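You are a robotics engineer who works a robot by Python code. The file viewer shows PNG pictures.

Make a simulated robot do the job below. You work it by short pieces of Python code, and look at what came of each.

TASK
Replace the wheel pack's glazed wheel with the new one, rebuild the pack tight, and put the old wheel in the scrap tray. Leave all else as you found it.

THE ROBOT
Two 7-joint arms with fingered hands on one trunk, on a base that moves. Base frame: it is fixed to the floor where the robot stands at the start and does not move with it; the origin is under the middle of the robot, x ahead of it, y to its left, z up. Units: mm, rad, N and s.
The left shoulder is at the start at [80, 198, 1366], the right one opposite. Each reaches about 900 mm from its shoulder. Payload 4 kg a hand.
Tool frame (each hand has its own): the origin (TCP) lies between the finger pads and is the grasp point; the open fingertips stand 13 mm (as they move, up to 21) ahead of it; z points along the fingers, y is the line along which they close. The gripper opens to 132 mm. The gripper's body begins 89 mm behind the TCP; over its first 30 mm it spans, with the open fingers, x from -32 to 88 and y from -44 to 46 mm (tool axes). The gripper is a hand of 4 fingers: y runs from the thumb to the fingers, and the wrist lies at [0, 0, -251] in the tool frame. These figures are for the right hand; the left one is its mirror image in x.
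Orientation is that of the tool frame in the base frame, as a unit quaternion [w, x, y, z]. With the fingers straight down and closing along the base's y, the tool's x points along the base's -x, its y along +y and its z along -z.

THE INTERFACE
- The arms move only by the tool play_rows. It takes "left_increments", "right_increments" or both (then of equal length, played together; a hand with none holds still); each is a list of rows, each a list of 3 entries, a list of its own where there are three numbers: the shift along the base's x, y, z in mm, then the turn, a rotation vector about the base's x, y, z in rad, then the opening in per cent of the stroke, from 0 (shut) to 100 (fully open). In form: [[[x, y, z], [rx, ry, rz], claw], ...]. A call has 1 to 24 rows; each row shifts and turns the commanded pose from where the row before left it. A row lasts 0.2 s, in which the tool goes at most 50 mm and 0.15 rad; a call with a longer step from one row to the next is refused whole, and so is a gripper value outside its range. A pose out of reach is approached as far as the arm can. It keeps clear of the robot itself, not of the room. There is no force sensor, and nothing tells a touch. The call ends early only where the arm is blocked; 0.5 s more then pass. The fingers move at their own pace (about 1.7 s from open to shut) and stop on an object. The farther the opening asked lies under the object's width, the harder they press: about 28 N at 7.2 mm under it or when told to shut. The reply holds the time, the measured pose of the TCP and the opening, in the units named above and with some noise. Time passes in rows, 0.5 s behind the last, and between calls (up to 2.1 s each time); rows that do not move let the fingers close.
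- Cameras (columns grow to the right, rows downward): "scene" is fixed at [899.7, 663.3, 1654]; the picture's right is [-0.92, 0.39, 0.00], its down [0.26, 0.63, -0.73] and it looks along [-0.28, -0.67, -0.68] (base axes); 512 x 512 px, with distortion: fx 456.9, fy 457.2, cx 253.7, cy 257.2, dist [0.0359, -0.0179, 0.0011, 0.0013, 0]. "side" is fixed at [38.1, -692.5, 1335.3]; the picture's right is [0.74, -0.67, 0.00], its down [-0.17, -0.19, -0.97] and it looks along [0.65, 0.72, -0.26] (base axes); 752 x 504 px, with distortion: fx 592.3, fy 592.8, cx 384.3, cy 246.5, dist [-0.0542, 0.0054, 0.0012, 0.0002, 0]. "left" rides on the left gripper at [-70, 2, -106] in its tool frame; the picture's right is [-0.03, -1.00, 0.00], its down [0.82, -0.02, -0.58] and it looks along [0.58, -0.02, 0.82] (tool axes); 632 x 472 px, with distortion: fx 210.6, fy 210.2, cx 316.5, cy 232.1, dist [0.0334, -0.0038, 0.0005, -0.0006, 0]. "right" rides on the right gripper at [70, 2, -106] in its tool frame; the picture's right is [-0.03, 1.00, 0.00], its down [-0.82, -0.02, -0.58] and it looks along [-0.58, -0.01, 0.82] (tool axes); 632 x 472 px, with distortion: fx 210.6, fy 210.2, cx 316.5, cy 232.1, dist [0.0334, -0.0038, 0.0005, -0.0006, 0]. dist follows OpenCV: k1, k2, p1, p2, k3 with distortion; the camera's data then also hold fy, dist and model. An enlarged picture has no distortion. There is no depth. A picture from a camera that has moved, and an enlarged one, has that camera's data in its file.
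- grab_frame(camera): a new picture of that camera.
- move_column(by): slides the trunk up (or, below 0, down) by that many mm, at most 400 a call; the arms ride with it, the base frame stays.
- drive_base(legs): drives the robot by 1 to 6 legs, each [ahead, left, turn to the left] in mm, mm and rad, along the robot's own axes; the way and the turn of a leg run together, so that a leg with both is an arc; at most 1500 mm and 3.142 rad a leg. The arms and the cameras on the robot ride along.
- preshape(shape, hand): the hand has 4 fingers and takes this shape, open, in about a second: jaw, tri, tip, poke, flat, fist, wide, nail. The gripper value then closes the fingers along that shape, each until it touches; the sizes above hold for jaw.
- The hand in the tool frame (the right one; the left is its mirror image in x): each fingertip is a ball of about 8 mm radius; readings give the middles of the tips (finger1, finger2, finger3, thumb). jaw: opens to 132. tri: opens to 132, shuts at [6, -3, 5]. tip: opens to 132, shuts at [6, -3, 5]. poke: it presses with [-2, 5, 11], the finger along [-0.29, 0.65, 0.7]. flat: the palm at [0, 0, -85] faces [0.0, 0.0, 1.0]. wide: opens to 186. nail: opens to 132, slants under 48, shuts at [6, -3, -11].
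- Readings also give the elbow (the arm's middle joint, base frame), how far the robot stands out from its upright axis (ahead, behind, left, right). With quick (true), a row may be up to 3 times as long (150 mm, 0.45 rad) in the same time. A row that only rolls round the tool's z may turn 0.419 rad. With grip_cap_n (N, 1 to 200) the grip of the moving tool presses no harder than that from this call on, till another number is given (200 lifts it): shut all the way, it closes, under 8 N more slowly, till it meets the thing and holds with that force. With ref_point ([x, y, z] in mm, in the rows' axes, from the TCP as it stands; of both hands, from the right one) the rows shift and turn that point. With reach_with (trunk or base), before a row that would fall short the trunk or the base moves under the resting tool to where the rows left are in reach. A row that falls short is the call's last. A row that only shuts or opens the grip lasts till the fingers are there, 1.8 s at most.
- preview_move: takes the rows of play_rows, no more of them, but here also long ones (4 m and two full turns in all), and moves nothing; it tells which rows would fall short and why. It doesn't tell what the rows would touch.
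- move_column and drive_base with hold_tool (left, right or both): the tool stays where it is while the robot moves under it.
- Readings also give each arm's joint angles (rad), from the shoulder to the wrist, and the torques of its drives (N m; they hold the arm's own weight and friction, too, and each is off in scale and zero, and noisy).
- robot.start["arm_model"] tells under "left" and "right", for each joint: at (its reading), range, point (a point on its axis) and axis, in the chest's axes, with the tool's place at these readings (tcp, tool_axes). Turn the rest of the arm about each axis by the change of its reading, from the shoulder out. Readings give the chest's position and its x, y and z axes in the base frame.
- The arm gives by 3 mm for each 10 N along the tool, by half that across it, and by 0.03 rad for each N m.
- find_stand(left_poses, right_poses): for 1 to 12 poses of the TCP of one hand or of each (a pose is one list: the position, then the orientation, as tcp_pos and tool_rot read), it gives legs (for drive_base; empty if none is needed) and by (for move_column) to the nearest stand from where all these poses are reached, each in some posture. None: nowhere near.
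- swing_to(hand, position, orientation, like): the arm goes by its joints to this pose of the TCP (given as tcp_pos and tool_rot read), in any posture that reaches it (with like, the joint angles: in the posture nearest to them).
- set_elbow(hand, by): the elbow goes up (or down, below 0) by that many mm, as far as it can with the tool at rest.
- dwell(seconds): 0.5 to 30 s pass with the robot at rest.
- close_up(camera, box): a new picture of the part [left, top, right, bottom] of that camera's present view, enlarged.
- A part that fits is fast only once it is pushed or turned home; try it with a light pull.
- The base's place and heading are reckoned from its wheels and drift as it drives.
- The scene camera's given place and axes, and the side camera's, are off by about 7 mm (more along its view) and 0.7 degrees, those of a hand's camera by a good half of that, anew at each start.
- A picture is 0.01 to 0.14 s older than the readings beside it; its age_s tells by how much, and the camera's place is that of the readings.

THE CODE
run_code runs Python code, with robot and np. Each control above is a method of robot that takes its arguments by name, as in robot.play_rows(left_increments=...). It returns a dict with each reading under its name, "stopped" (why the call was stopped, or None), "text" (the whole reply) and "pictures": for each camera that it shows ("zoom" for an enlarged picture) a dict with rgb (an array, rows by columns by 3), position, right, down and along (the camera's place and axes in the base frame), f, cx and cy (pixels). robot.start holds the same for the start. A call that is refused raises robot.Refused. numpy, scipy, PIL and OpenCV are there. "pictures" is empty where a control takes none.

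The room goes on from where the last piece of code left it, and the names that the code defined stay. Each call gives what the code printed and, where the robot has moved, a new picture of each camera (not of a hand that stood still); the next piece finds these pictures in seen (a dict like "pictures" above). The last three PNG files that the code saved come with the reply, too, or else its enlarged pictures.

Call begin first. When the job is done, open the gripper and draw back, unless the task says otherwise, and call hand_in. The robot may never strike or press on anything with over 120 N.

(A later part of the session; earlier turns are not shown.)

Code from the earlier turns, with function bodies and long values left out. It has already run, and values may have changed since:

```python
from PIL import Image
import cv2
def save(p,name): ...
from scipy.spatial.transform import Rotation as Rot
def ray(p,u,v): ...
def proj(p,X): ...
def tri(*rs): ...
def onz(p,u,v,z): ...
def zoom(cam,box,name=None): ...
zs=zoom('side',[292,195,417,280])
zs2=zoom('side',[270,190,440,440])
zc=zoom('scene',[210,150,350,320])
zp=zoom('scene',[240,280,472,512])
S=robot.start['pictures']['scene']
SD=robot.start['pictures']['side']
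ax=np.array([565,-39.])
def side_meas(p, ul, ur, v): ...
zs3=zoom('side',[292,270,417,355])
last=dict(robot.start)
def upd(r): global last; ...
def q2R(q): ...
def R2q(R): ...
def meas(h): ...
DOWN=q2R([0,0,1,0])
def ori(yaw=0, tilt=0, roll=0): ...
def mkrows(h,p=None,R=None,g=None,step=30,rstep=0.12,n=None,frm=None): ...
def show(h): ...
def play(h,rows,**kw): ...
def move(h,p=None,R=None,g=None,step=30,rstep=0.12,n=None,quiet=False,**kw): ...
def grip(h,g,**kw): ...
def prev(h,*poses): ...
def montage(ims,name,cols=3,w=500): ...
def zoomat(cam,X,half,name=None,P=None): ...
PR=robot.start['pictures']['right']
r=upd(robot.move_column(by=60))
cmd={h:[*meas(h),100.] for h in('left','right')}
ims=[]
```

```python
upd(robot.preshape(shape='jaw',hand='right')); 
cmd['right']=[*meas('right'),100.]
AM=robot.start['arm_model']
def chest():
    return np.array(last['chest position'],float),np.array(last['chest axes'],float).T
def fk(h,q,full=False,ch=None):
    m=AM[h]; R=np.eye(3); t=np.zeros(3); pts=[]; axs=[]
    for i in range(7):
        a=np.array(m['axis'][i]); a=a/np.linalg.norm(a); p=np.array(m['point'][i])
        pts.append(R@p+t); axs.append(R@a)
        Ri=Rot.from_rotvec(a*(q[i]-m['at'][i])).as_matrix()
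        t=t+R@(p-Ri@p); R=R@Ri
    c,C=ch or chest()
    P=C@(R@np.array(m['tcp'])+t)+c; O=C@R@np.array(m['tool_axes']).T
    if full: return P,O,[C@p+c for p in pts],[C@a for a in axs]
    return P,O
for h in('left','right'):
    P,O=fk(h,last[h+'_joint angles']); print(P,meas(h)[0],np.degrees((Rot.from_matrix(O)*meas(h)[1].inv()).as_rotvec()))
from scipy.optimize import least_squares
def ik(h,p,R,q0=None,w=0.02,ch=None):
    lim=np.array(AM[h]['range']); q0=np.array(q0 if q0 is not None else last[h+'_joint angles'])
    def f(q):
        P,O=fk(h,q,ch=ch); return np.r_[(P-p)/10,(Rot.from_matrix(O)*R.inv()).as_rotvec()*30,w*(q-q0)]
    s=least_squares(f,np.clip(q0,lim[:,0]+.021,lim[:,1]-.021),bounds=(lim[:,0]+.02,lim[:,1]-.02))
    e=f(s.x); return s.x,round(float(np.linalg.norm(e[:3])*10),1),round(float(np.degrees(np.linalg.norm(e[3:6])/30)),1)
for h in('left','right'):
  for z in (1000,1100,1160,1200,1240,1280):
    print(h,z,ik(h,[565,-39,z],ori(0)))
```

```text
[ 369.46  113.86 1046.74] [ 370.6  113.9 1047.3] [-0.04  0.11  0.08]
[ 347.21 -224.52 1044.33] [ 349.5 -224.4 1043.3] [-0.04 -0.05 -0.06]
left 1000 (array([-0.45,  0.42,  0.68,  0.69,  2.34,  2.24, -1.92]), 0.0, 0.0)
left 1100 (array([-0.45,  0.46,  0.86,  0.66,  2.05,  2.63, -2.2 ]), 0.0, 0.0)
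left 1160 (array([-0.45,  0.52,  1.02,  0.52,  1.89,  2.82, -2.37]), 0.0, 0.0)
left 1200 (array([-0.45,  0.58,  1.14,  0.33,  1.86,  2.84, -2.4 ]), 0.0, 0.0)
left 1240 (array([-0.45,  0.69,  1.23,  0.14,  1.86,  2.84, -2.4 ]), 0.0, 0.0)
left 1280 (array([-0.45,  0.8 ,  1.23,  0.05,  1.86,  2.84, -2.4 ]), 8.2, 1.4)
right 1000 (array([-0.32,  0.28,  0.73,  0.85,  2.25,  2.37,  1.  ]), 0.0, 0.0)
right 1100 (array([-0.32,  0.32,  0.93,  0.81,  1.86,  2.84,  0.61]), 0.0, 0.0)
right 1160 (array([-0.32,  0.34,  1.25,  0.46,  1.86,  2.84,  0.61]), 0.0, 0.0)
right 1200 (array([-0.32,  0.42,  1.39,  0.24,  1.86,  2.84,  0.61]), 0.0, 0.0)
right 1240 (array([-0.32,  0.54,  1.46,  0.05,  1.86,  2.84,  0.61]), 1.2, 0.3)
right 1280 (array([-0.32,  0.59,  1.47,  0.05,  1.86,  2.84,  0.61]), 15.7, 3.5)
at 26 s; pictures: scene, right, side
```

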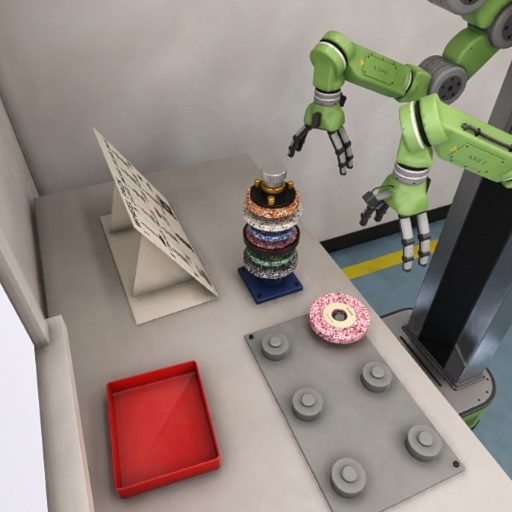

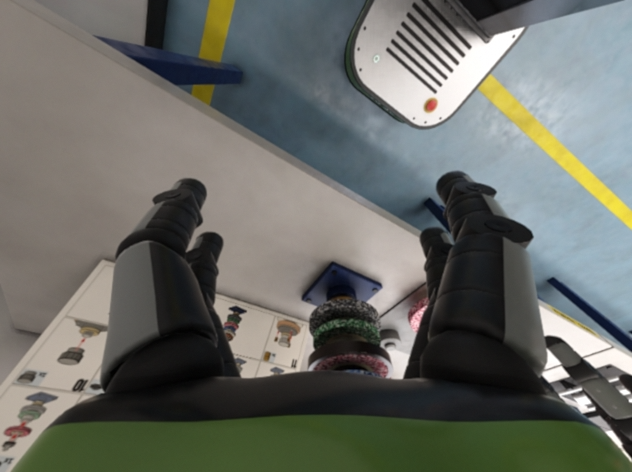

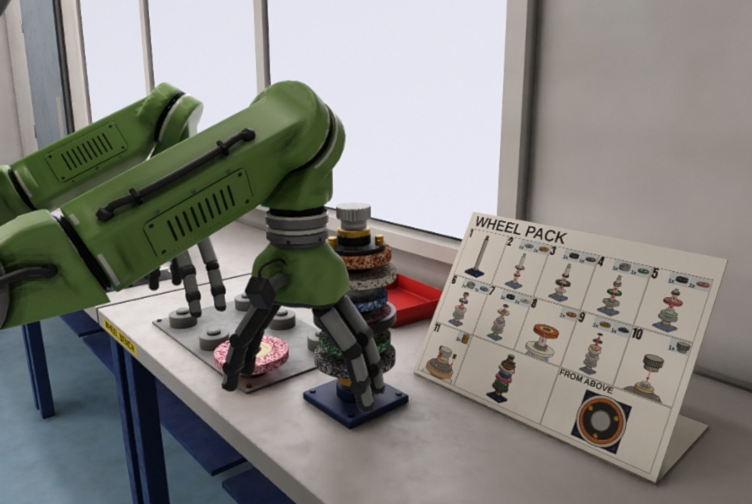

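```python
STD=('time_s','left_','right_','trunk travel','robot x','stands out','chest ')
def extra(r):
    return [l for l in r['text'].split('\n') if not l.startswith(STD) and l.strip()]
class Short(Exception): pass
def play(h,rows,strict=True,**kw):
    r=None
    for i in range(0,len(rows),24):
        ch=rows[i:i+24]
        r=upd(robot.play_rows(**{h+'_increments':ch},**kw))
        ex=extra(r)
        if ex: print('EXTRA',ex)
        c=cmd[h]
        for row in ch:
            c=[c[0]+np.array(row[0]),Rot.from_rotvec(row[1])*c[1],row[2]]
        p,R=meas(h)
        if r.get('stopped') or any('short' in l for l in ex) or np.linalg.norm(p-c[0])>12 or (R*c[1].inv()).magnitude()>0.12:
            cmd[h]=[p,R,ch[-1][2]]; print('wanted',c[0]); show(h)
            if strict: raise Short(str(r.get('stopped')))
            return r
        cmd[h]=c
    return r
print(prev('left',([520,170,1040],ori(0)),([600,160,1100],ori(0)),([620,150,1230],ori(0)),([565,-39,1230],ori(0))))
print(prev('right',([380,-225,1000],ori(0)),([520,-250,1020],ori(0)),([580,-260,1100],ori(0)),([600,-250,1220],ori(0)),([565,-39,1220],ori(0))))
```

```text
every row is in reach
left fingertips at the last pose, as now bent (base frame): [[582.0, 34.0, 1226.0], [546.0, 34.0, 1226.0], [546.0, -114.0, 1226.0], [582.0, -114.0, 1226.0]]
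every row is in reach
right fingertips at the last pose, as now bent (base frame): [[546.0, 34.0, 1216.0], [582.0, 34.0, 1216.0], [582.0, -113.0, 1216.0], [546.0, -113.0, 1216.0]]
at 26 s; pictures: scene, side
```

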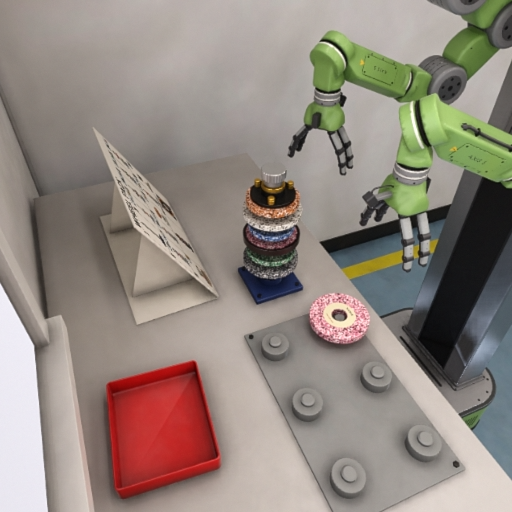

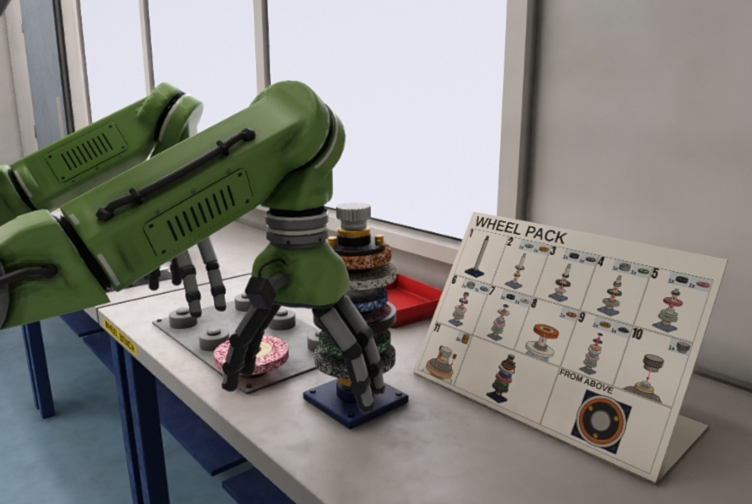

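```python
def cam(c): return robot.grab_frame(camera=c)['pictures'][c]
move('left',[487,153,1000],ori(0))
V={}
P=cam('left'); V['new0']=(P,zoomat('left',[487,153,895],90,'a.png',P),meas('left'))
move('left',[637,156,1000],ori(0))
P=cam('left'); V['p1_0']=(P,zoomat('left',[637,156,885],50,'b.png',P),meas('left'))
V['new1']=(P,zoomat('left',[487,153,895],90,'c.png',P),meas('left'))
```

```text
EXTRA ["left joints allow a turn about the tool's z of: [0.698, -5.76]"]
left pos [486.4 152.1 999.8] err [-0.6 -0.9 -0.2] roterr(deg) [0.   0.11 0.  ] w 131.7 q [-0.112, -0.307, 1.246, 0.946, 2.222, 2.414, -2.379]
EXTRA ["left joints allow a turn about the tool's z of: [0.873, -5.236]"]
left pos [ 636.1  154.3 1000.5] err [-0.9 -1.7  0.5] roterr(deg) [0.   0.11 0.  ] w 131.7 q [-0.077, 0.49, 0.696, 0.529, 2.407, 2.131, -2.229]
at 29 s; pictures: scene, right, left, side, a.png, b.png, c.png
```

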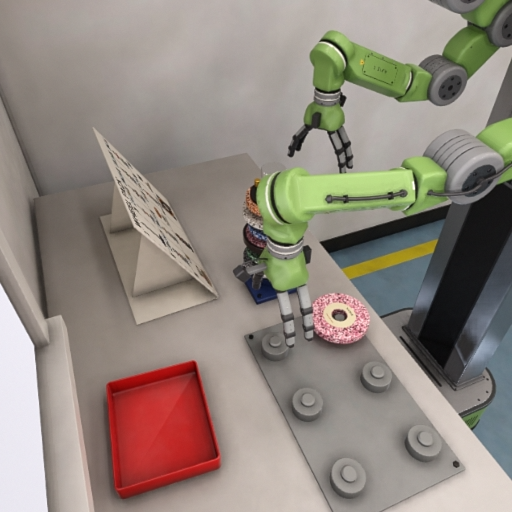

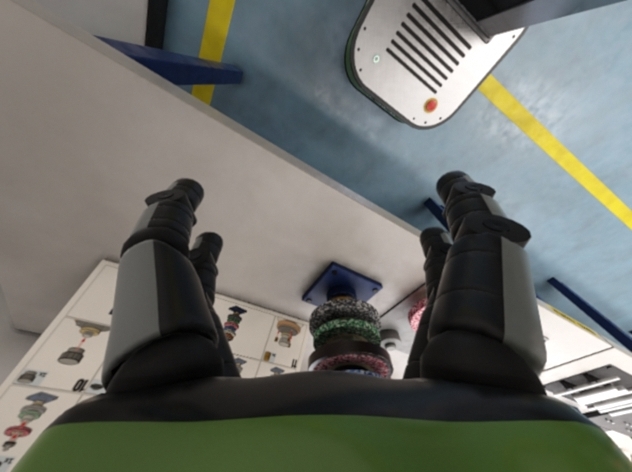

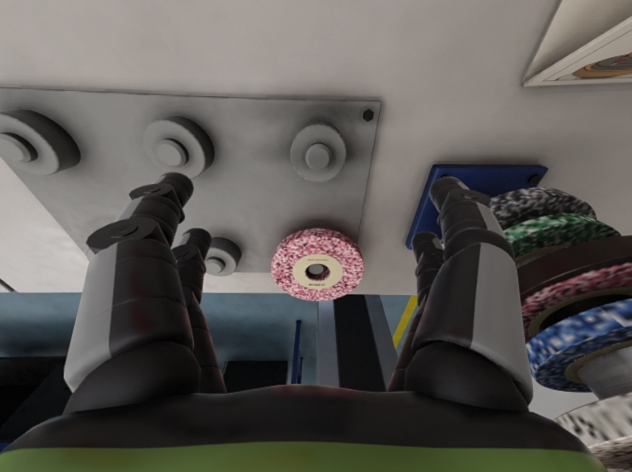

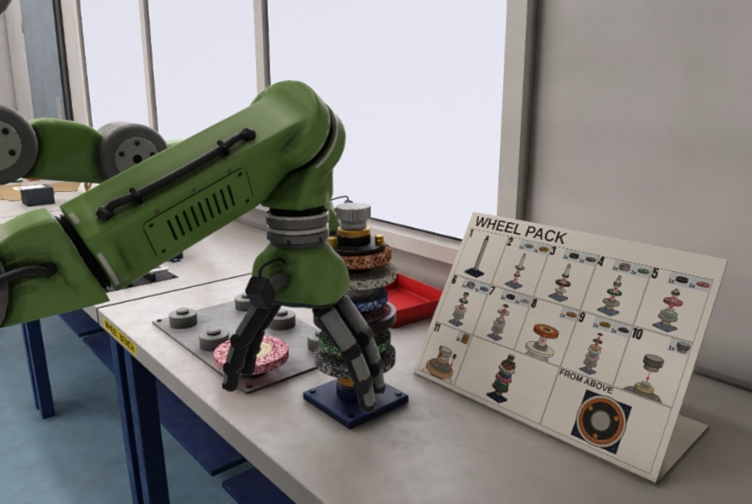

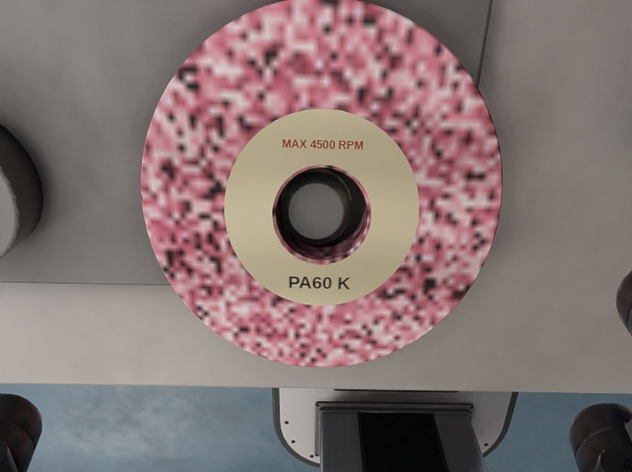

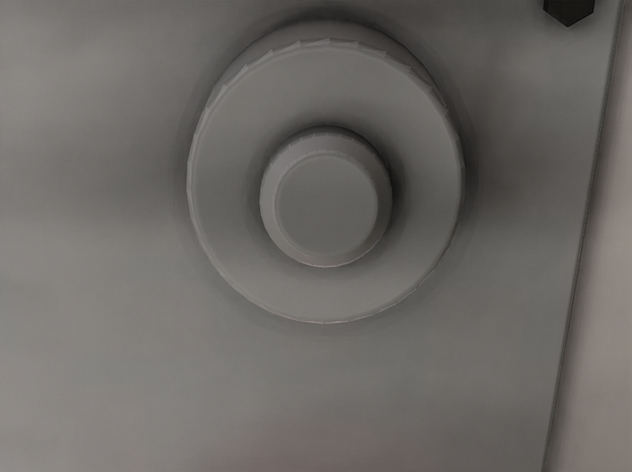

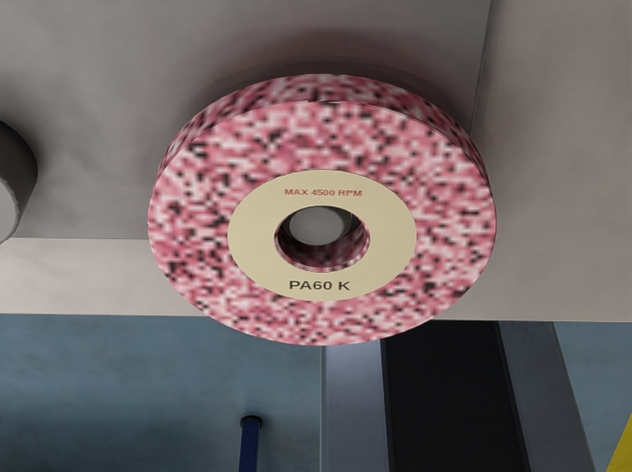

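```python
from scipy.ndimage import map_coordinates, gaussian_filter
def rect(p,c,z,half,res=0.2):
    n=int(2*half/res); a=(np.arange(n)-n/2+.5)*res
    X,Y=np.meshgrid(-a,-a,indexing='ij')  # up=+x, left=+y
    W=np.stack([c[0]+X.ravel(),c[1]+Y.ravel(),np.full(n*n,z)],1)
    uv=proj(p,W).reshape(n,n,2).astype(np.float32)
    return cv2.remap(p['rgb'],uv[...,0],uv[...,1],cv2.INTER_LINEAR)
def circ(c,r,n=90,a0=0,a1=360,N=None):
    a=np.radians(np.linspace(a0,a1,n,endpoint=False))
    L=np.stack([r*np.cos(a),r*np.sin(a),0*a],1)
    if N is not None: L=N.apply(L)
    return np.array(c,float)+L
def draw(p,circles,name=None,img=None,scale=1):
    im=(p['rgb'] if img is None else img).copy()
    if scale!=1: im=cv2.resize(im,None,fx=scale,fy=scale,interpolation=cv2.INTER_CUBIC)
    for k,cc in enumerate(circles):
        uv=(proj(p,circ(cc[0],cc[1],72))+.5)*scale-.5
        for u,v in uv: cv2.circle(im,(int(round(u*16)),int(round(v*16))),12,[(0,255,0),(255,0,0),(0,255,255),(255,0,255),(255,255,0)][k%5],-1,cv2.LINE_AA,4)
    if name: Image.fromarray(im).save(name)
    return im
def fit2d(P):
    A=np.c_[2*P[:,0],2*P[:,1],np.ones(len(P))]; b=(P[:,:2]**2).sum(1)
    s=np.linalg.lstsq(A,b,rcond=None)[0]; return s[:2],np.sqrt(s[2]+s[0]**2+s[1]**2)
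def edgecirc(p,c,r,win=3,a0=0,a1=360,n=90,it=3,fixr=False,sig=1.0):
    im=gaussian_filter(p['rgb'].astype(float),(sig,sig,0)); c=np.array(c,float); H,W=im.shape[:2]
    for k in range(it):
        s=np.linspace(-win,win,61); pts=[];uvs=[]
        for a in np.radians(np.linspace(a0,a1,n,endpoint=False)):
            L=c+np.outer(r+s,[np.cos(a),np.sin(a),0]); uv=proj(p,L)
            if uv.min()<2 or uv[:,0].max()>W-3 or uv[:,1].max()>H-3: continue
            v=np.stack([map_coordinates(im[...,j],[uv[:,1],uv[:,0]],order=1) for j in range(3)],1)
            g=np.linalg.norm(np.gradient(v,axis=0),axis=1); i=np.argmax(gaussian_filter(g,1.0)); pts.append(L[i]); uvs.append(uv[i])
        pts=np.array(pts)
        f=(lambda x:np.linalg.norm(pts[:,:2]-x[:2],axis=1)-(r if fixr else x[2]))
        o=least_squares(f,[c[0],c[1],r],loss='cauchy',f_scale=0.2); c[:2]=o.x[:2]
        if not fixr: r=o.x[2]
        win=max(win*0.6,0.8)
    return c,r,float(np.median(abs(o.fun)))
z0=V['new0'][1]; z1=V['new1'][1]
X,e=tri(ray(z0,321,210),ray(z1,322,238)); print(X,e)
for z in (X[2]-3,X[2],X[2]+3):
  for p in (z0,z1):
    print(z,edgecirc(p,[X[0],X[1],z],33.5,4),edgecirc(p,[X[0],X[1],z],16.8,2))
zp1=V['p1_0'][1]
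print(tri(ray(z0,316,211),ray(z1,316,226)))
```

```text
[499.22 151.13 906.96] [0.18, 0.18]
903.9552978123343 (array([496.03, 151.1 , 903.96]), np.float64(34.36669235991549), 0.07560550906035601) (array([496.43, 151.15, 903.96]), np.float64(16.205890824616514), 0.08098845483546491)
903.9552978123343 (array([495.11, 151.  , 903.96]), np.float64(34.18709123692338), 0.13961637591826204) (array([496.59, 151.06, 903.96]), np.float64(16.143613324949126), 0.0828364814080711)
906.9552978123343 (array([496.94, 151.14, 906.96]), np.float64(33.855326222918016), 0.08256862080598992) (array([497.34, 151.19, 906.96]), np.float64(15.962098961184376), 0.0715010786031609)
906.9552978123343 (array([498.27, 151.1 , 906.96]), np.float64(33.678516964140066), 0.14094719900818475) (array([499.71, 151.16, 906.96]), np.float64(15.9111898268212), 0.08528406275172973)
909.9552978123343 (array([497.85, 151.19, 909.96]), np.float64(33.34172716871837), 0.06565598707883069) (array([498.24, 151.23, 909.96]), np.float64(15.721004165251914), 0.07275659531178302)
909.9552978123343 (array([501.41, 151.18, 909.96]), np.float64(33.178273618559984), 0.12896664748196685) (array([501.39, 151.16, 909.96]), np.float64(16.83852564094324), 0.10333535957260942)
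(array([496.23, 153.03, 898.12]), [0.03, 0.03])
at 29 s; pictures: none, as the robot has not moved
```

```python
STD=STD+('left joints allow','right joints allow')
NEW=np.array([496,151,904.])
CAL=[]
def calview():
    P=cam('left'); z=zoomat('left',NEW,75,None,P); CAL.append((z,meas('left'),cmd['left'][:2])); return z
ims=[]
for p,R in [([496,151,990],ori(0)),([496,151,950],ori(0)),([496,151,950],ori(0,0,90)),([496,151,950],ori(0,0,179)),([496,151,1010],ori(0,0,179)),([496,151,950],ori(0,0,265)),([496,151,950],ori(0,0,170)),([530,200,1000],ori(0,0,90)),([540,220,1000],ori(0,0,0))]:
    move('left',p,R); ims.append(calview()['rgb'])
montage(ims,'a.png',3,420)
for yaw in (0,-20,-40,-60):
  for tl in (45,65):
    print(yaw,tl,[ik('left',p,ori(yaw,tl))[1:] for p in ([496,151,910],[496,151,1000],[646,155,910],[496,297,910],[565,-39,1015],[565,-39,1200])])
```

```text
left pos [495.4 150.2 991. ] err [-0.6 -0.8  1. ] roterr(deg) [0. 0. 0.] w 131.7 q [-0.113, -0.255, 1.192, 0.927, 2.253, 2.37, -2.346]
left pos [496.3 150.6 950.3] err [ 0.3 -0.4  0.3] roterr(deg) [0.   0.11 0.  ] w 131.7 q [-0.112, -0.225, 1.063, 0.948, 2.342, 2.238, -2.26]
left pos [494.8 150.3 951. ] err [-1.2 -0.7  1. ] roterr(deg) [ 0.08 -0.08  0.32] w 131.7 q [-0.115, -0.134, 0.834, 1.162, 2.257, 2.361, -0.766]
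left pos [495.8 150.2 951.3] err [-0.2 -0.8  1.3] roterr(deg) [-0.11  0.34  0.31] w 131.7 q [-0.112, -0.024, 0.606, 1.328, 2.185, 2.466, 0.714]
left pos [ 495.7  149.3 1009.9] err [-0.3 -1.7 -0.1] roterr(deg) [-0.11  0.34  0.08] w 131.7 q [-0.112, -0.084, 0.826, 1.264, 2.002, 2.691, 0.525]
left pos [495.5 150.1 951.5] err [-0.5 -0.9  1.5] roterr(deg) [-0.16  0.01  0.22] w 131.7 q [-0.11, 0.103, 0.319, 1.515, 2.149, 2.515, 2.173]
left pos [494.7 150.1 951.4] err [-1.3 -0.9  1.4] roterr(deg) [0.12 0.1  0.13] w 131.7 q [-0.113, -0.007, 0.543, 1.365, 2.203, 2.44, 0.572]
left pos [ 529.3  198.8 1002.1] err [-0.7 -1.2  2.1] roterr(deg) [0.08 0.24 0.08] w 131.7 q [0.002, -0.016, 0.89, 1.058, 2.147, 2.51, -0.993]
left pos [ 538.6  219.6 1001.4] err [-1.4 -0.4  1.4] roterr(deg) [0.   0.   0.11] w 131.7 q [0.047, -0.061, 1.112, 0.785, 2.286, 2.323, -2.471]
0 45 [(0.0, 0.0), (0.0, 0.0), (0.0, 0.0), (19.5, 7.7), (0.0, 0.0), (0.0, 0.0)]
0 65 [(0.0, 0.0), (0.0, 0.0), (0.0, 0.0), (0.0, 0.0), (0.0, 0.0), (0.0, 0.0)]
-20 45 [(19.9, 7.7), (10.9, 4.2), (20.3, 9.6), (36.6, 16.3), (0.0, 0.0), (0.0, 0.0)]
-20 65 [(0.0, 0.0), (34.2, 10.0), (0.0, 0.0), (0.0, 0.0), (0.0, 0.0), (0.0, 0.0)]
-40 45 [(36.8, 16.3), (24.6, 10.4), (41.1, 18.3), (49.8, 21.2), (8.4, 3.7), (0.0, 0.0)]
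-40 65 [(0.0, 0.0), (74.9, 22.7), (0.0, 0.0), (84.2, 36.5), (30.3, 11.5), (13.2, 4.9)]
-60 45 [(50.5, 21.2), (50.9, 17.2), (52.4, 23.8), (86.4, 30.7), (25.1, 10.8), (0.0, 0.0)]
-60 65 [(84.6, 36.4), (78.1, 30.7), (89.7, 38.9), (108.8, 43.5), (59.9, 24.8), (35.3, 14.6)]
at 53 s; pictures: scene, left, side, a.png
```

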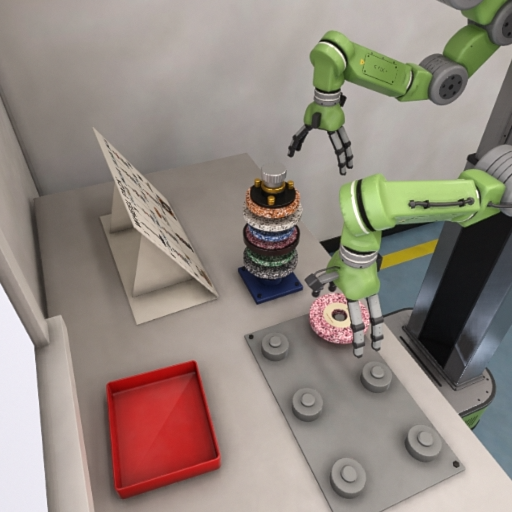

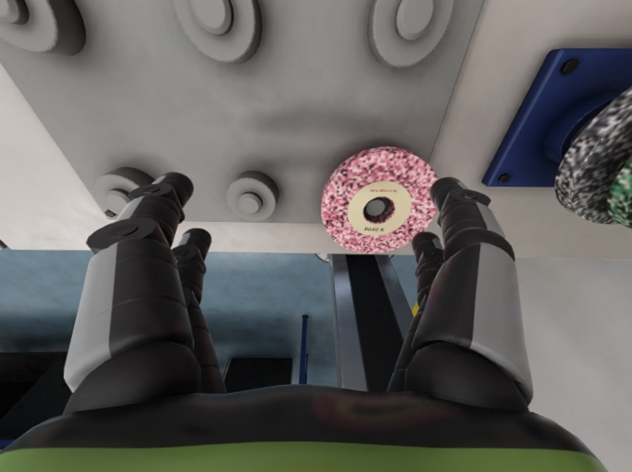

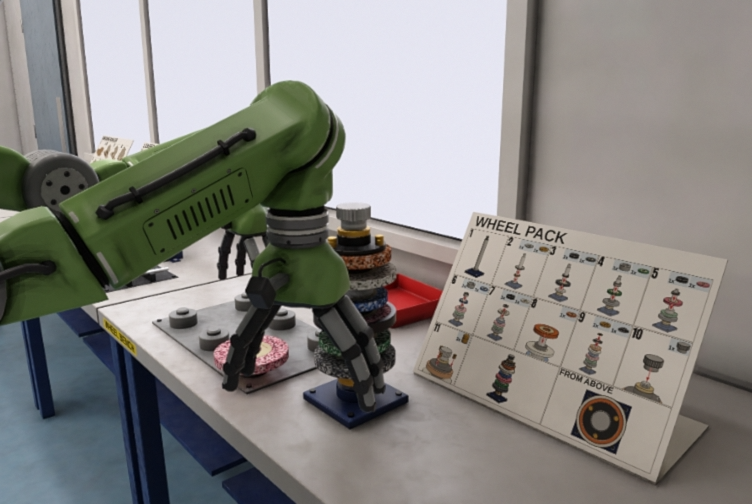

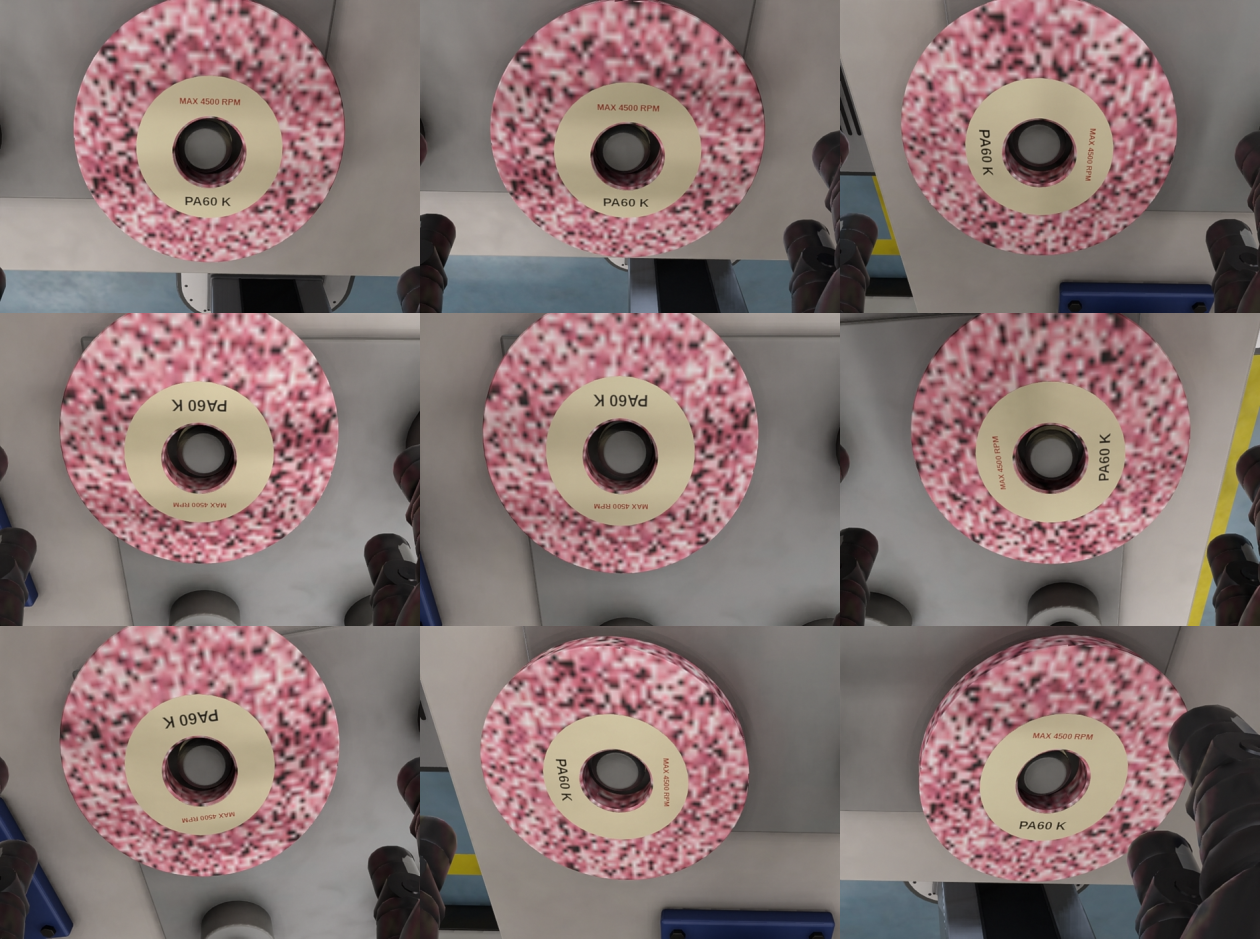

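```python
def edgepts(p,c,r,win=3,a0=0,a1=360,n=60,sig=1.0):
    im=gaussian_filter(p['rgb'].astype(float),(sig,sig,0)); H,W=im.shape[:2]
    s=np.linspace(-win,win,61); uvs=[]
    for a in np.radians(np.linspace(a0,a1,n,endpoint=False)):
        L=np.array(c)+np.outer(r+s,[np.cos(a),np.sin(a),0]); uv=proj(p,L)
        if uv.min()<2 or uv[:,0].max()>W-3 or uv[:,1].max()>H-3: continue
        v=np.stack([map_coordinates(im[...,j],[uv[:,1],uv[:,0]],order=1) for j in range(3)],1)
        g=np.linalg.norm(np.gradient(v,axis=0),axis=1); uvs.append(uv[np.argmax(gaussian_filter(g,1.0))])
    return np.array(uvs)
def corr(p,x):
    q=dict(p); M=np.stack([p['right'],p['down'],p['along']],1)
    U,_,Vt=np.linalg.svd(M); M=U@Vt
    M2=M@Rot.from_rotvec(x[:3]).as_matrix()
    q['right'],q['down'],q['along']=M2.T; q['position']=np.array(p['position'])+M@x[3:6]; return q
def backz(p,uv,z):
    d=np.outer((uv[:,0]-p['cx'])/p['f'],p['right'])+np.outer((uv[:,1]-p['cy'])/p['f'],p['down'])+p['along']
    return p['position']+d*((z-p['position'][2])/d[:,2])[:,None]
views=[c[0] for c in CAL]+[z0,z1]
OBS=[]
for p in views:
    c,r,e=edgecirc(p,NEW,34.2,6,it=4); print(c,round(r,2),round(e,2))
    OBS.append(edgepts(p,c,r,0.8))
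def res(x):
    out=[]
    for p,uv in zip(views,OBS):
        P=backz(corr(p,x[:6]),uv,x[8]); out.append(np.linalg.norm(P[:,:2]-x[6:8],axis=1)-x[9])
    return np.r_[np.concatenate(out),x[:3]/0.008*2,x[3:6]/4*2]
o=least_squares(res,np.r_[np.zeros(6),NEW,34.2],loss='soft_l1',x_scale=[.01]*3+[1]*7); print(np.degrees(o.x[:3]),o.x[3:],np.std(o.fun))
CC={'left':o.x[:6].copy(),'right':np.zeros(6)}
for p,uv in zip(views,OBS):
    print(fit2d(backz(corr(p,o.x[:6]),uv,o.x[8])))
for c in CAL:
    p,(t,R),_=c; print(R.inv().apply(p['position']-t))
```

```text
[496.74 151.27 904.  ] 34.3 0.08
[494.7 152.1 904. ] 34.71 0.08
[491.01 151.36 904.  ] 34.65 0.08
[491.84 145.82 904.  ] 34.59 0.09
[491.02 146.39 904.  ] 34.63 0.05
[495.49 146.9  904.  ] 34.63 0.1
[491.04 146.96 904.  ] 34.68 0.09
[490.04 151.08 904.  ] 34.21 0.08
[495.96 150.84 904.  ] 34.47 0.09
[496.05 151.1  904.  ] 34.36 0.08
[495.17 151.01 904.  ] 34.18 0.15
[-0.47 -0.07  0.1 ] [  2.64   1.96   0.67 493.49 149.03 908.11  34.06] 0.44384456788756016
(array([494.24, 148.72]), np.float64(33.893873376193845))
(array([492.9 , 149.59]), np.float64(34.159578114214))
(array([493.66, 149.5 ]), np.float64(34.07089628682483))
(array([493.79, 148.43]), np.float64(33.98614639826702))
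(array([493.87, 149.  ]), np.float64(34.23515410293975))
(array([493.1 , 149.09]), np.float64(34.103508577173685))
(array([493.42, 149.24]), np.float64(34.10380767535078))
(array([493.07, 149.05]), np.float64(33.89093945459232))
(array([493.63, 149.25]), np.float64(34.16331974207359))
(array([493.37, 148.6 ]), np.float64(33.97779997235739))
(array([493.46, 148.81]), np.float64(34.07005266104217))
[ -70.8    2.  -104.6]
[ -69.89    3.4  -106.24]
[ -70.75    0.05 -105.7 ]
[ -69.32    1.64 -105.48]
[ -69.65    0.23 -107.78]
[ -68.7     1.72 -105.91]
[ -69.64   -0.09 -106.45]
[ -71.05    2.74 -104.49]
[ -70.71    2.96 -106.8 ]
at 53 s; pictures: none, as the robot has not moved
```

```python
NEW=np.array([493.5,149.0,908.1])
move('left',[600,180,1100],ori(0)); move('left',[620,150,1225],ori(0)); move('left',[565,-39,1225],ori(0))
for i in range(3):
    r=robot.grab_frame(camera='left'); print(r['pictures']['left']['position'],r['text'][:200])
def hz(h,X,half,name=None):
    P=cam(h); z=zoomat(h,X,half,name,corr(P,CC[h])); return corr(z,CC[h])
AX=np.array([565,-39.])
n0=hz('left',[565,-39,1150],70,'a.png')
zoomat('side',[565,-39,1180],70,'b.png')
```

```text
left pos [ 599.6  178.5 1101.4] err [-0.4 -1.5  1.4] roterr(deg) [0.   0.11 0.23] w 131.7 q [-0.038, 0.286, 1.141, 0.51, 2.145, 2.515, -2.525]
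left pos [ 618.7  150.1 1225.4] err [-1.3  0.1  0.4] roterr(deg) [0.   0.11 0.23] w 131.7 q [-0.091, 0.616, 1.265, 0.126, 2.007, 2.684, -2.611]
left pos [ 562.3  -39.9 1227. ] err [-2.7 -0.9  2. ] roterr(deg) [0.   0.   0.23] w 131.7 q [-0.457, 0.595, 1.25, 0.19, 1.936, 2.763, -2.316]
[ 633.   -37.2 1331.5] taken
[ 633.   -37.2 1331.5] taken
[ 633.   -37.2 1331.5] taken
at 59 s; pictures: scene, left, side, a.png, b.png
```

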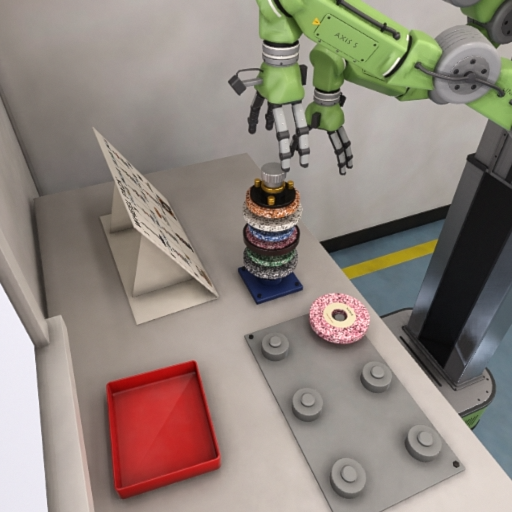

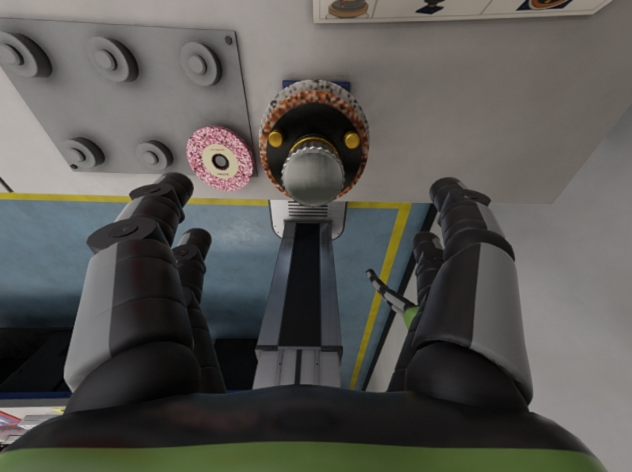

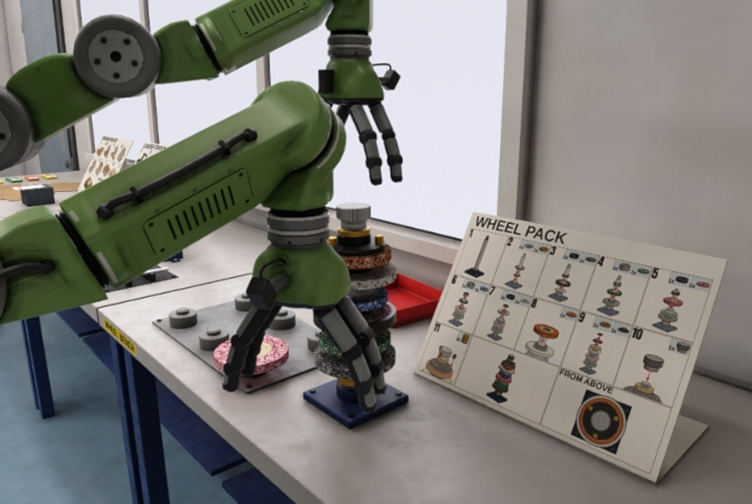

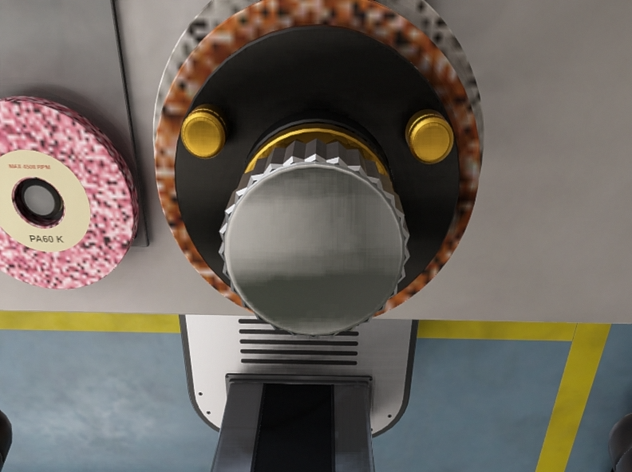

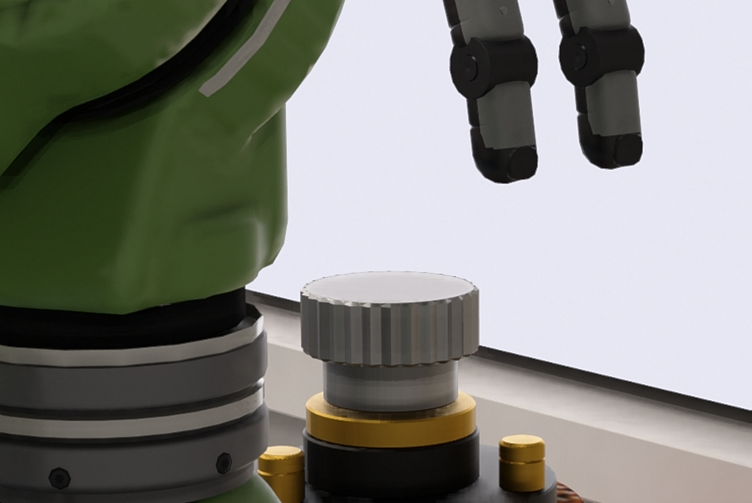

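```python
NV=[n0]
for roll in (90,178,265,178,90,0):
    move('left',[565,-39,1215],ori(0,0,roll))
    NV.append(hz('left',[565,-39,1150],70))
montage([p['rgb'] for p in NV[1:]],'a.png',3,500)
for z in (1166,1170,1174):
    print(z)
    for p in NV: 
        print('  ',*edgecirc(p,[565,-39,z],24,4,it=4))
```

```text
left pos [ 564.1  -39.1 1217.2] err [-0.9 -0.1  2.2] roterr(deg) [ 0.16  0.16 -0.16] w 131.7 q [-0.457, 0.571, 1.208, 0.265, 1.899, 2.803, -0.787]
left pos [ 564.1  -39.6 1217.4] err [-0.9 -0.6  2.4] roterr(deg) [0.23 0.23 0.05] w 131.7 q [-0.459, 0.578, 1.201, 0.265, 1.888, 2.813, 0.742]
left pos [ 562.3  -40.4 1217.2] err [-2.7 -1.4  2.2] roterr(deg) [-0.08  0.08  0.06] w 131.7 q [-0.456, 0.576, 1.189, 0.29, 1.868, 2.841, 2.234]
left pos [ 563.8  -39.6 1216.3] err [-1.2 -0.6  1.3] roterr(deg) [0.35 0.22 0.05] w 131.7 q [-0.457, 0.62, 1.281, 0.099, 2.012, 2.676, 0.866]
left pos [ 563.5  -40.4 1216. ] err [-1.5 -1.4  1. ] roterr(deg) [0.24 0.24 0.08] w 131.7 q [-0.461, 0.651, 1.299, 0.058, 1.995, 2.691, -0.682]
left pos [ 563.7  -40.9 1217.9] err [-1.3 -1.9  2.9] roterr(deg) [ 0.    0.   -0.11] w 131.7 q [-0.457, 0.675, 1.312, 0.017, 2.018, 2.67, -2.239]
1166
   [ 564.37  -38.68 1166.  ] 26.19380823337634 0.35001391437906726
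   [ 567.13  -42.32 1166.  ] 25.735148782735394 0.2338726164329632
   [ 568.03  -41.1  1166.  ] 27.674871837808347 0.42318055093773843
   [ 567.34  -36.33 1166.  ] 21.288169408763835 0.43378652421261243
   [ 565.64  -39.42 1166.  ] 25.83957066664344 0.48965409200591736
   [ 568.18  -42.57 1166.  ] 25.87901675061363 0.27085247040368365
   [ 565.13  -38.98 1166.  ] 25.526648910000265 0.28977873740884164
1170
   [ 567.18  -39.18 1170.  ] 24.69576883837063 0.26384217628445583
   [ 567.05  -40.5  1170.  ] 25.09446116129936 0.23563766554060805
   [ 569.05  -41.18 1170.  ] 24.80463140396728 0.26153839677572144
   [ 569.61  -35.36 1170.  ] 24.138837739360945 0.11556180279315065
   [ 568.91  -40.22 1170.  ] 27.066700281960152 0.3697729920240427
   [ 568.08  -40.8  1170.  ] 25.227521172557807 0.2692216566063923
   [ 566.83  -39.04 1170.  ] 24.869563912989033 0.2789872986101276
1174
   [ 567.68  -38.72 1174.  ] 24.875421050521034 0.3334277941201922
   [ 566.97  -38.71 1174.  ] 24.4229985666894 0.23162855002295224
   [ 567.17  -41.09 1174.  ] 24.14140826970562 0.2586775925816909
   [ 569.32  -37.2  1174.  ] 23.514721512685252 0.12003360260919571
   [ 569.54  -39.63 1174.  ] 24.360400150004864 0.25172457863817677
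   [ 567.97  -39.02 1174.  ] 24.56721486482757 0.26231160267142606
   [ 568.53  -39.08 1174.  ] 24.232410834311562 0.2714807989780397
at 79 s; pictures: scene, left, side, a.png
```

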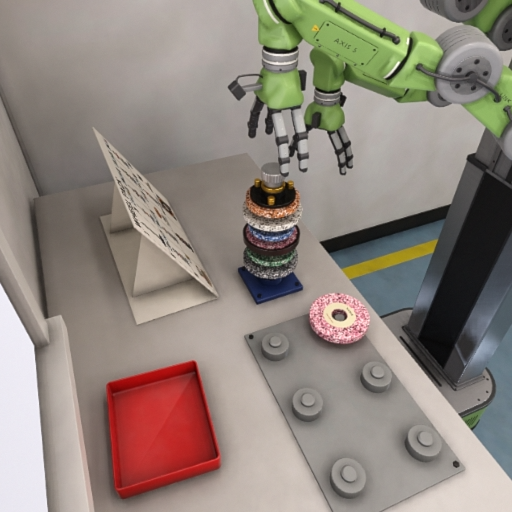

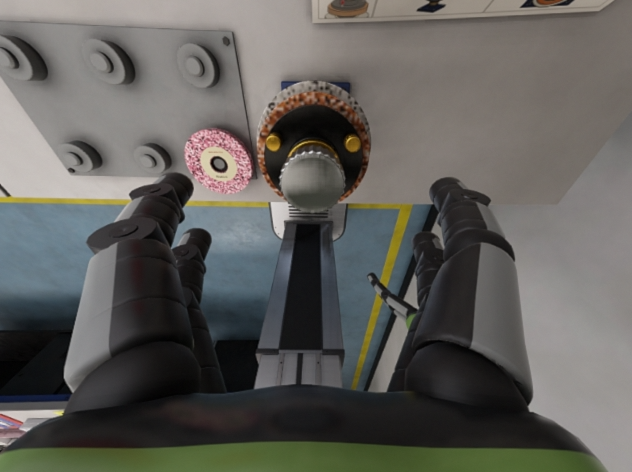

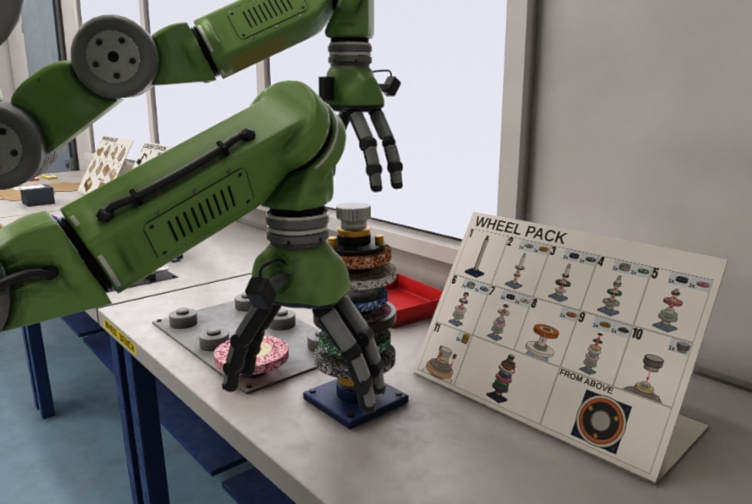

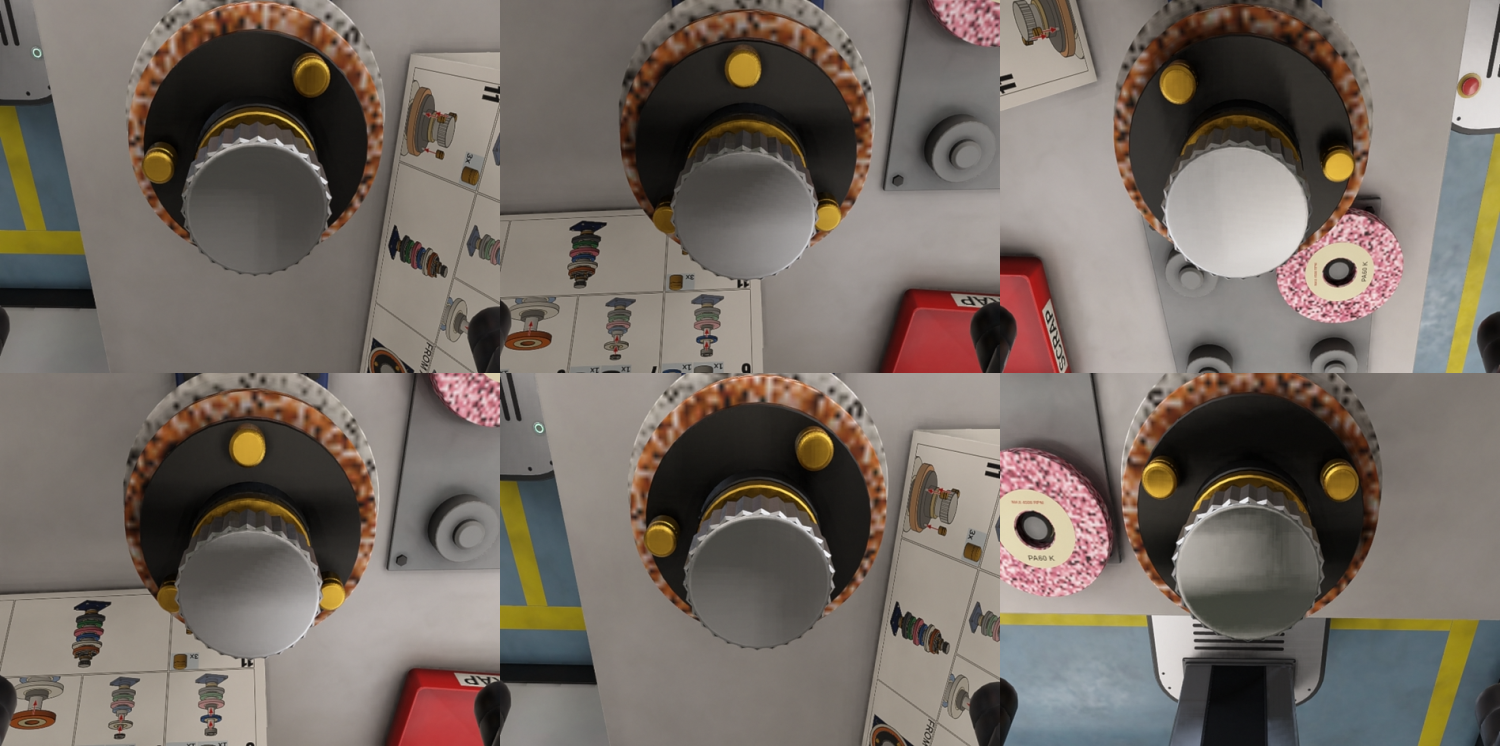

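```python
def camang(p,c):
    d=p['position'][:2]-np.array(c)[:2]; return np.degrees(np.arctan2(d[1],d[0]))
def joint(views,c,r,win=3,span=100,fixr=False,fixz=False,off=0,it=3):
    x=np.r_[c,r].astype(float)
    for k in range(it):
        ob=[edgepts(p,x[:3],x[3],win,camang(p,x)+off-span,camang(p,x)+off+span) for p in views]
        def f(y):
            return np.concatenate([np.linalg.norm(backz(p,uv,c[2] if fixz else y[2])[:,:2]-y[:2],axis=1)-(r if fixr else y[3]) for p,uv in zip(views,ob)])
        o=least_squares(f,x,loss='cauchy',f_scale=0.4); x=o.x; win=max(win*.7,1.5)
    return x,float(np.median(abs(o.fun)))
print('flange',joint(NV,[568,-39,1119],47,3))
print('nut',joint(NV,[568,-39,1174],23.5,1.5,span=180))
# weights
s=632/500
W1=[(0,(203,133)),(1,(157*s,165*s)),(4,((1339-1000)*s,0))]
def yellow(p,X,rad=45):
    u,v=proj(p,X)[0]; return u,v
ims=[draw(p,[([568,-39,1174],24),([568,-39,1119],47),([568,-39,1111],55)]) for p in NV[1:]]
montage(ims,'a.png',3,632)
```

```text
flange (array([ 568.02,  -39.02, 1119.69,   46.9 ]), 0.6782767491303581)
nut (array([ 568.59,  -38.94, 1175.26,   24.17]), 0.5338913878225089)
at 79 s; pictures: a.png
```

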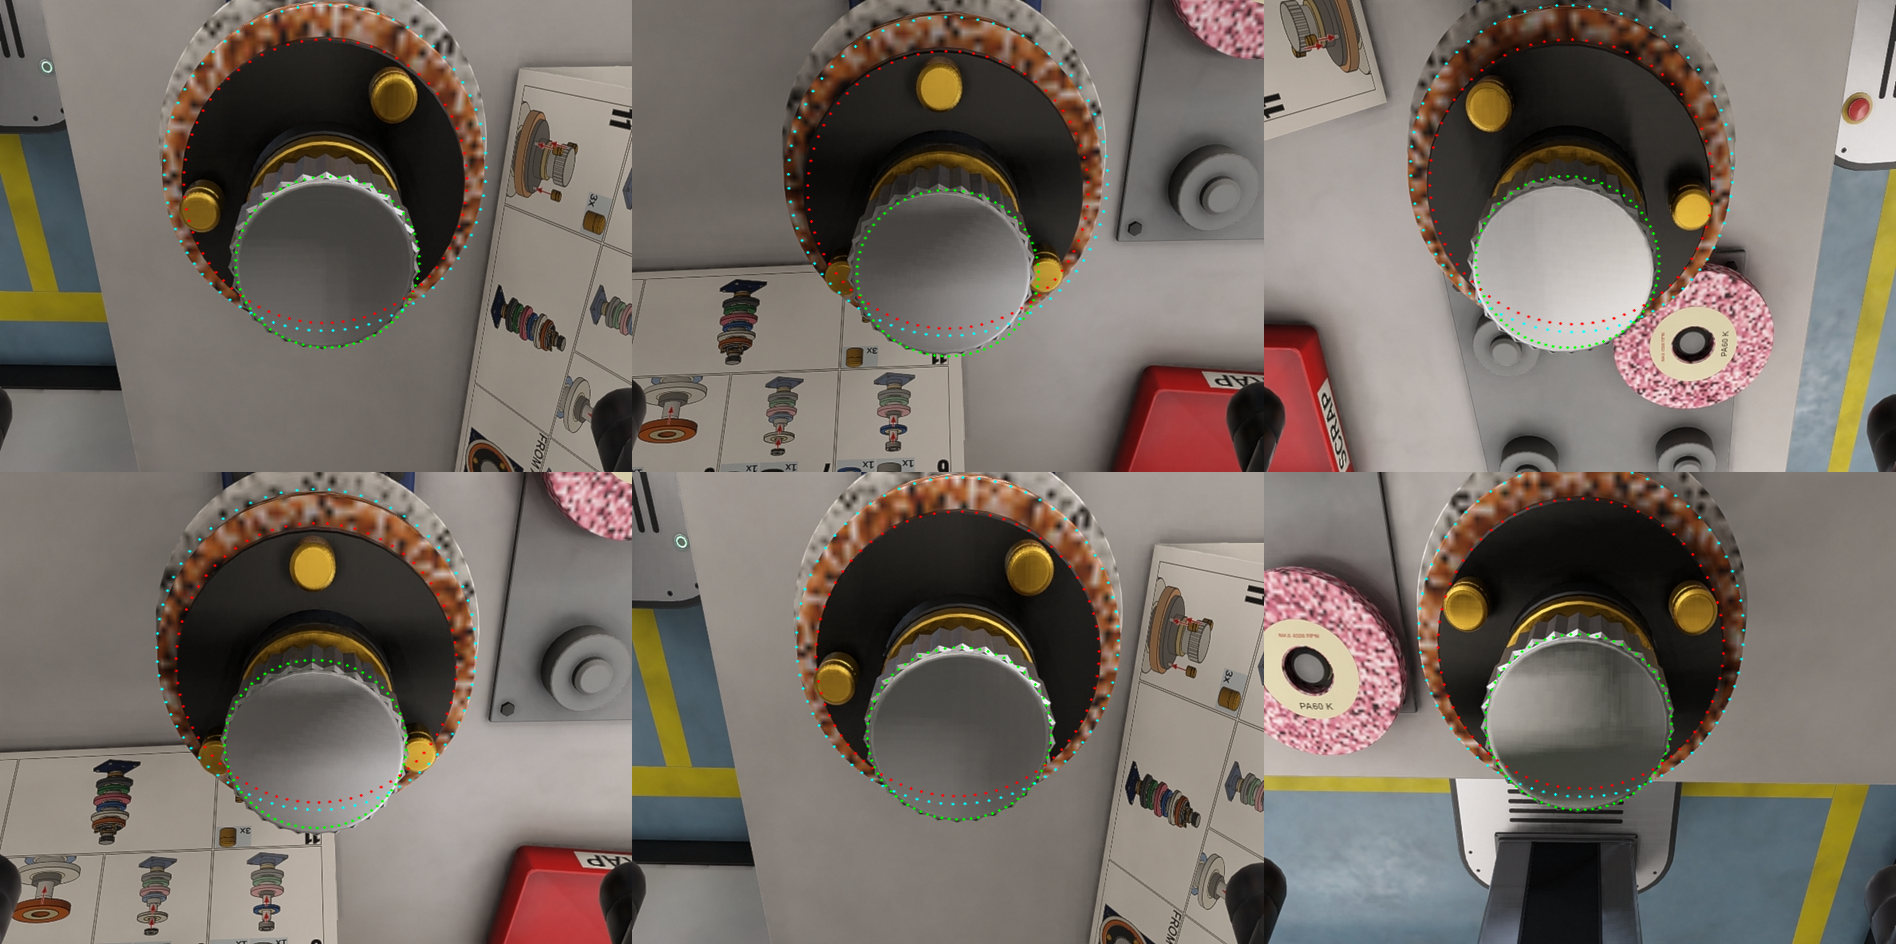

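```python
AX=np.array([568.2,-39.0])
move('left',[565,-39,1225],ori(0)); move('left',[610,160,1225],ori(0)); move('left',[600,200,1100],ori(0))
PG={'P1':[643.5,149,892],'P2':[643.5,291,892],'P3':[643.5,433,892],'P4':[493.5,291,892],'P5':[493.5,433,892]}
PV={k:[] for k in PG}; FULL=[]
for p,roll,ks in [([600,200,980],0,['P1','P2','P4']),([600,200,980],178,['P1','P2']),([540,330,980],178,['P2','P3','P4','P5']),([540,330,980],90,['P4','P2']),([540,350,980],0,['P2','P3','P4','P5'])]:
    move('left',p,ori(0,0,roll)); FULL.append(corr(cam('left'),CC['left']))
    for k in ks: PV[k].append(hz('left',PG[k],45))
montage([draw(p,[(PG[k],28),(np.array(PG[k])+[0,0,8],10.5)]) for k in PG for p in PV[k]],'a.png',4,400)
montage([p['rgb'] for p in FULL],'b.png',3,632)
```

```text
left pos [ 562.3  -40.1 1228. ] err [-2.7 -1.1  3. ] roterr(deg) [0.   0.   0.11] w 131.7 q [-0.457, 0.698, 1.306, 0.017, 1.974, 2.721, -2.279]
left pos [ 608.2  159.2 1226.3] err [-1.8 -0.8  1.3] roterr(deg) [0.   0.   0.11] w 131.7 q [-0.073, 0.649, 1.363, 0.019, 1.948, 2.751, -2.69]
left pos [ 597.7  199.2 1099.6] err [-2.3 -0.8 -0.4] roterr(deg) [-0.11  0.11  0.11] w 131.7 q [0.002, 0.297, 1.292, 0.326, 2.182, 2.471, -2.532]
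left pos [597.7 198.  981.5] err [-2.3 -2.   1.5] roterr(deg) [0.   0.11 0.11] w 131.7 q [0.0, 0.23, 1.018, 0.475, 2.403, 2.136, -2.307]
left pos [597.3 197.4 981.5] err [-2.7 -2.6  1.5] roterr(deg) [0.01 0.34 0.05] w 131.7 q [0.003, 0.351, 0.583, 0.939, 2.234, 2.398, 0.628]
left pos [538.2 329.7 981.1] err [-1.8 -0.3  1.1] roterr(deg) [-0.11  0.46  0.05] w 131.7 q [0.281, 0.136, 0.752, 1.014, 2.192, 2.456, 0.305]
left pos [537.8 329.1 980.5] err [-2.2 -0.9  0.5] roterr(deg) [ 0.08  0.08 -0.16] w 131.7 q [0.279, 0.047, 0.981, 0.81, 2.283, 2.325, -1.138]
left pos [537.7 348.8 981.2] err [-2.3 -1.2  1.2] roterr(deg) [ 0.23 -0.11 -0.  ] w 131.7 q [0.318, 0.021, 1.168, 0.562, 2.381, 2.171, -2.648]
at 98 s; pictures: scene, left, side, a.png, b.png
```

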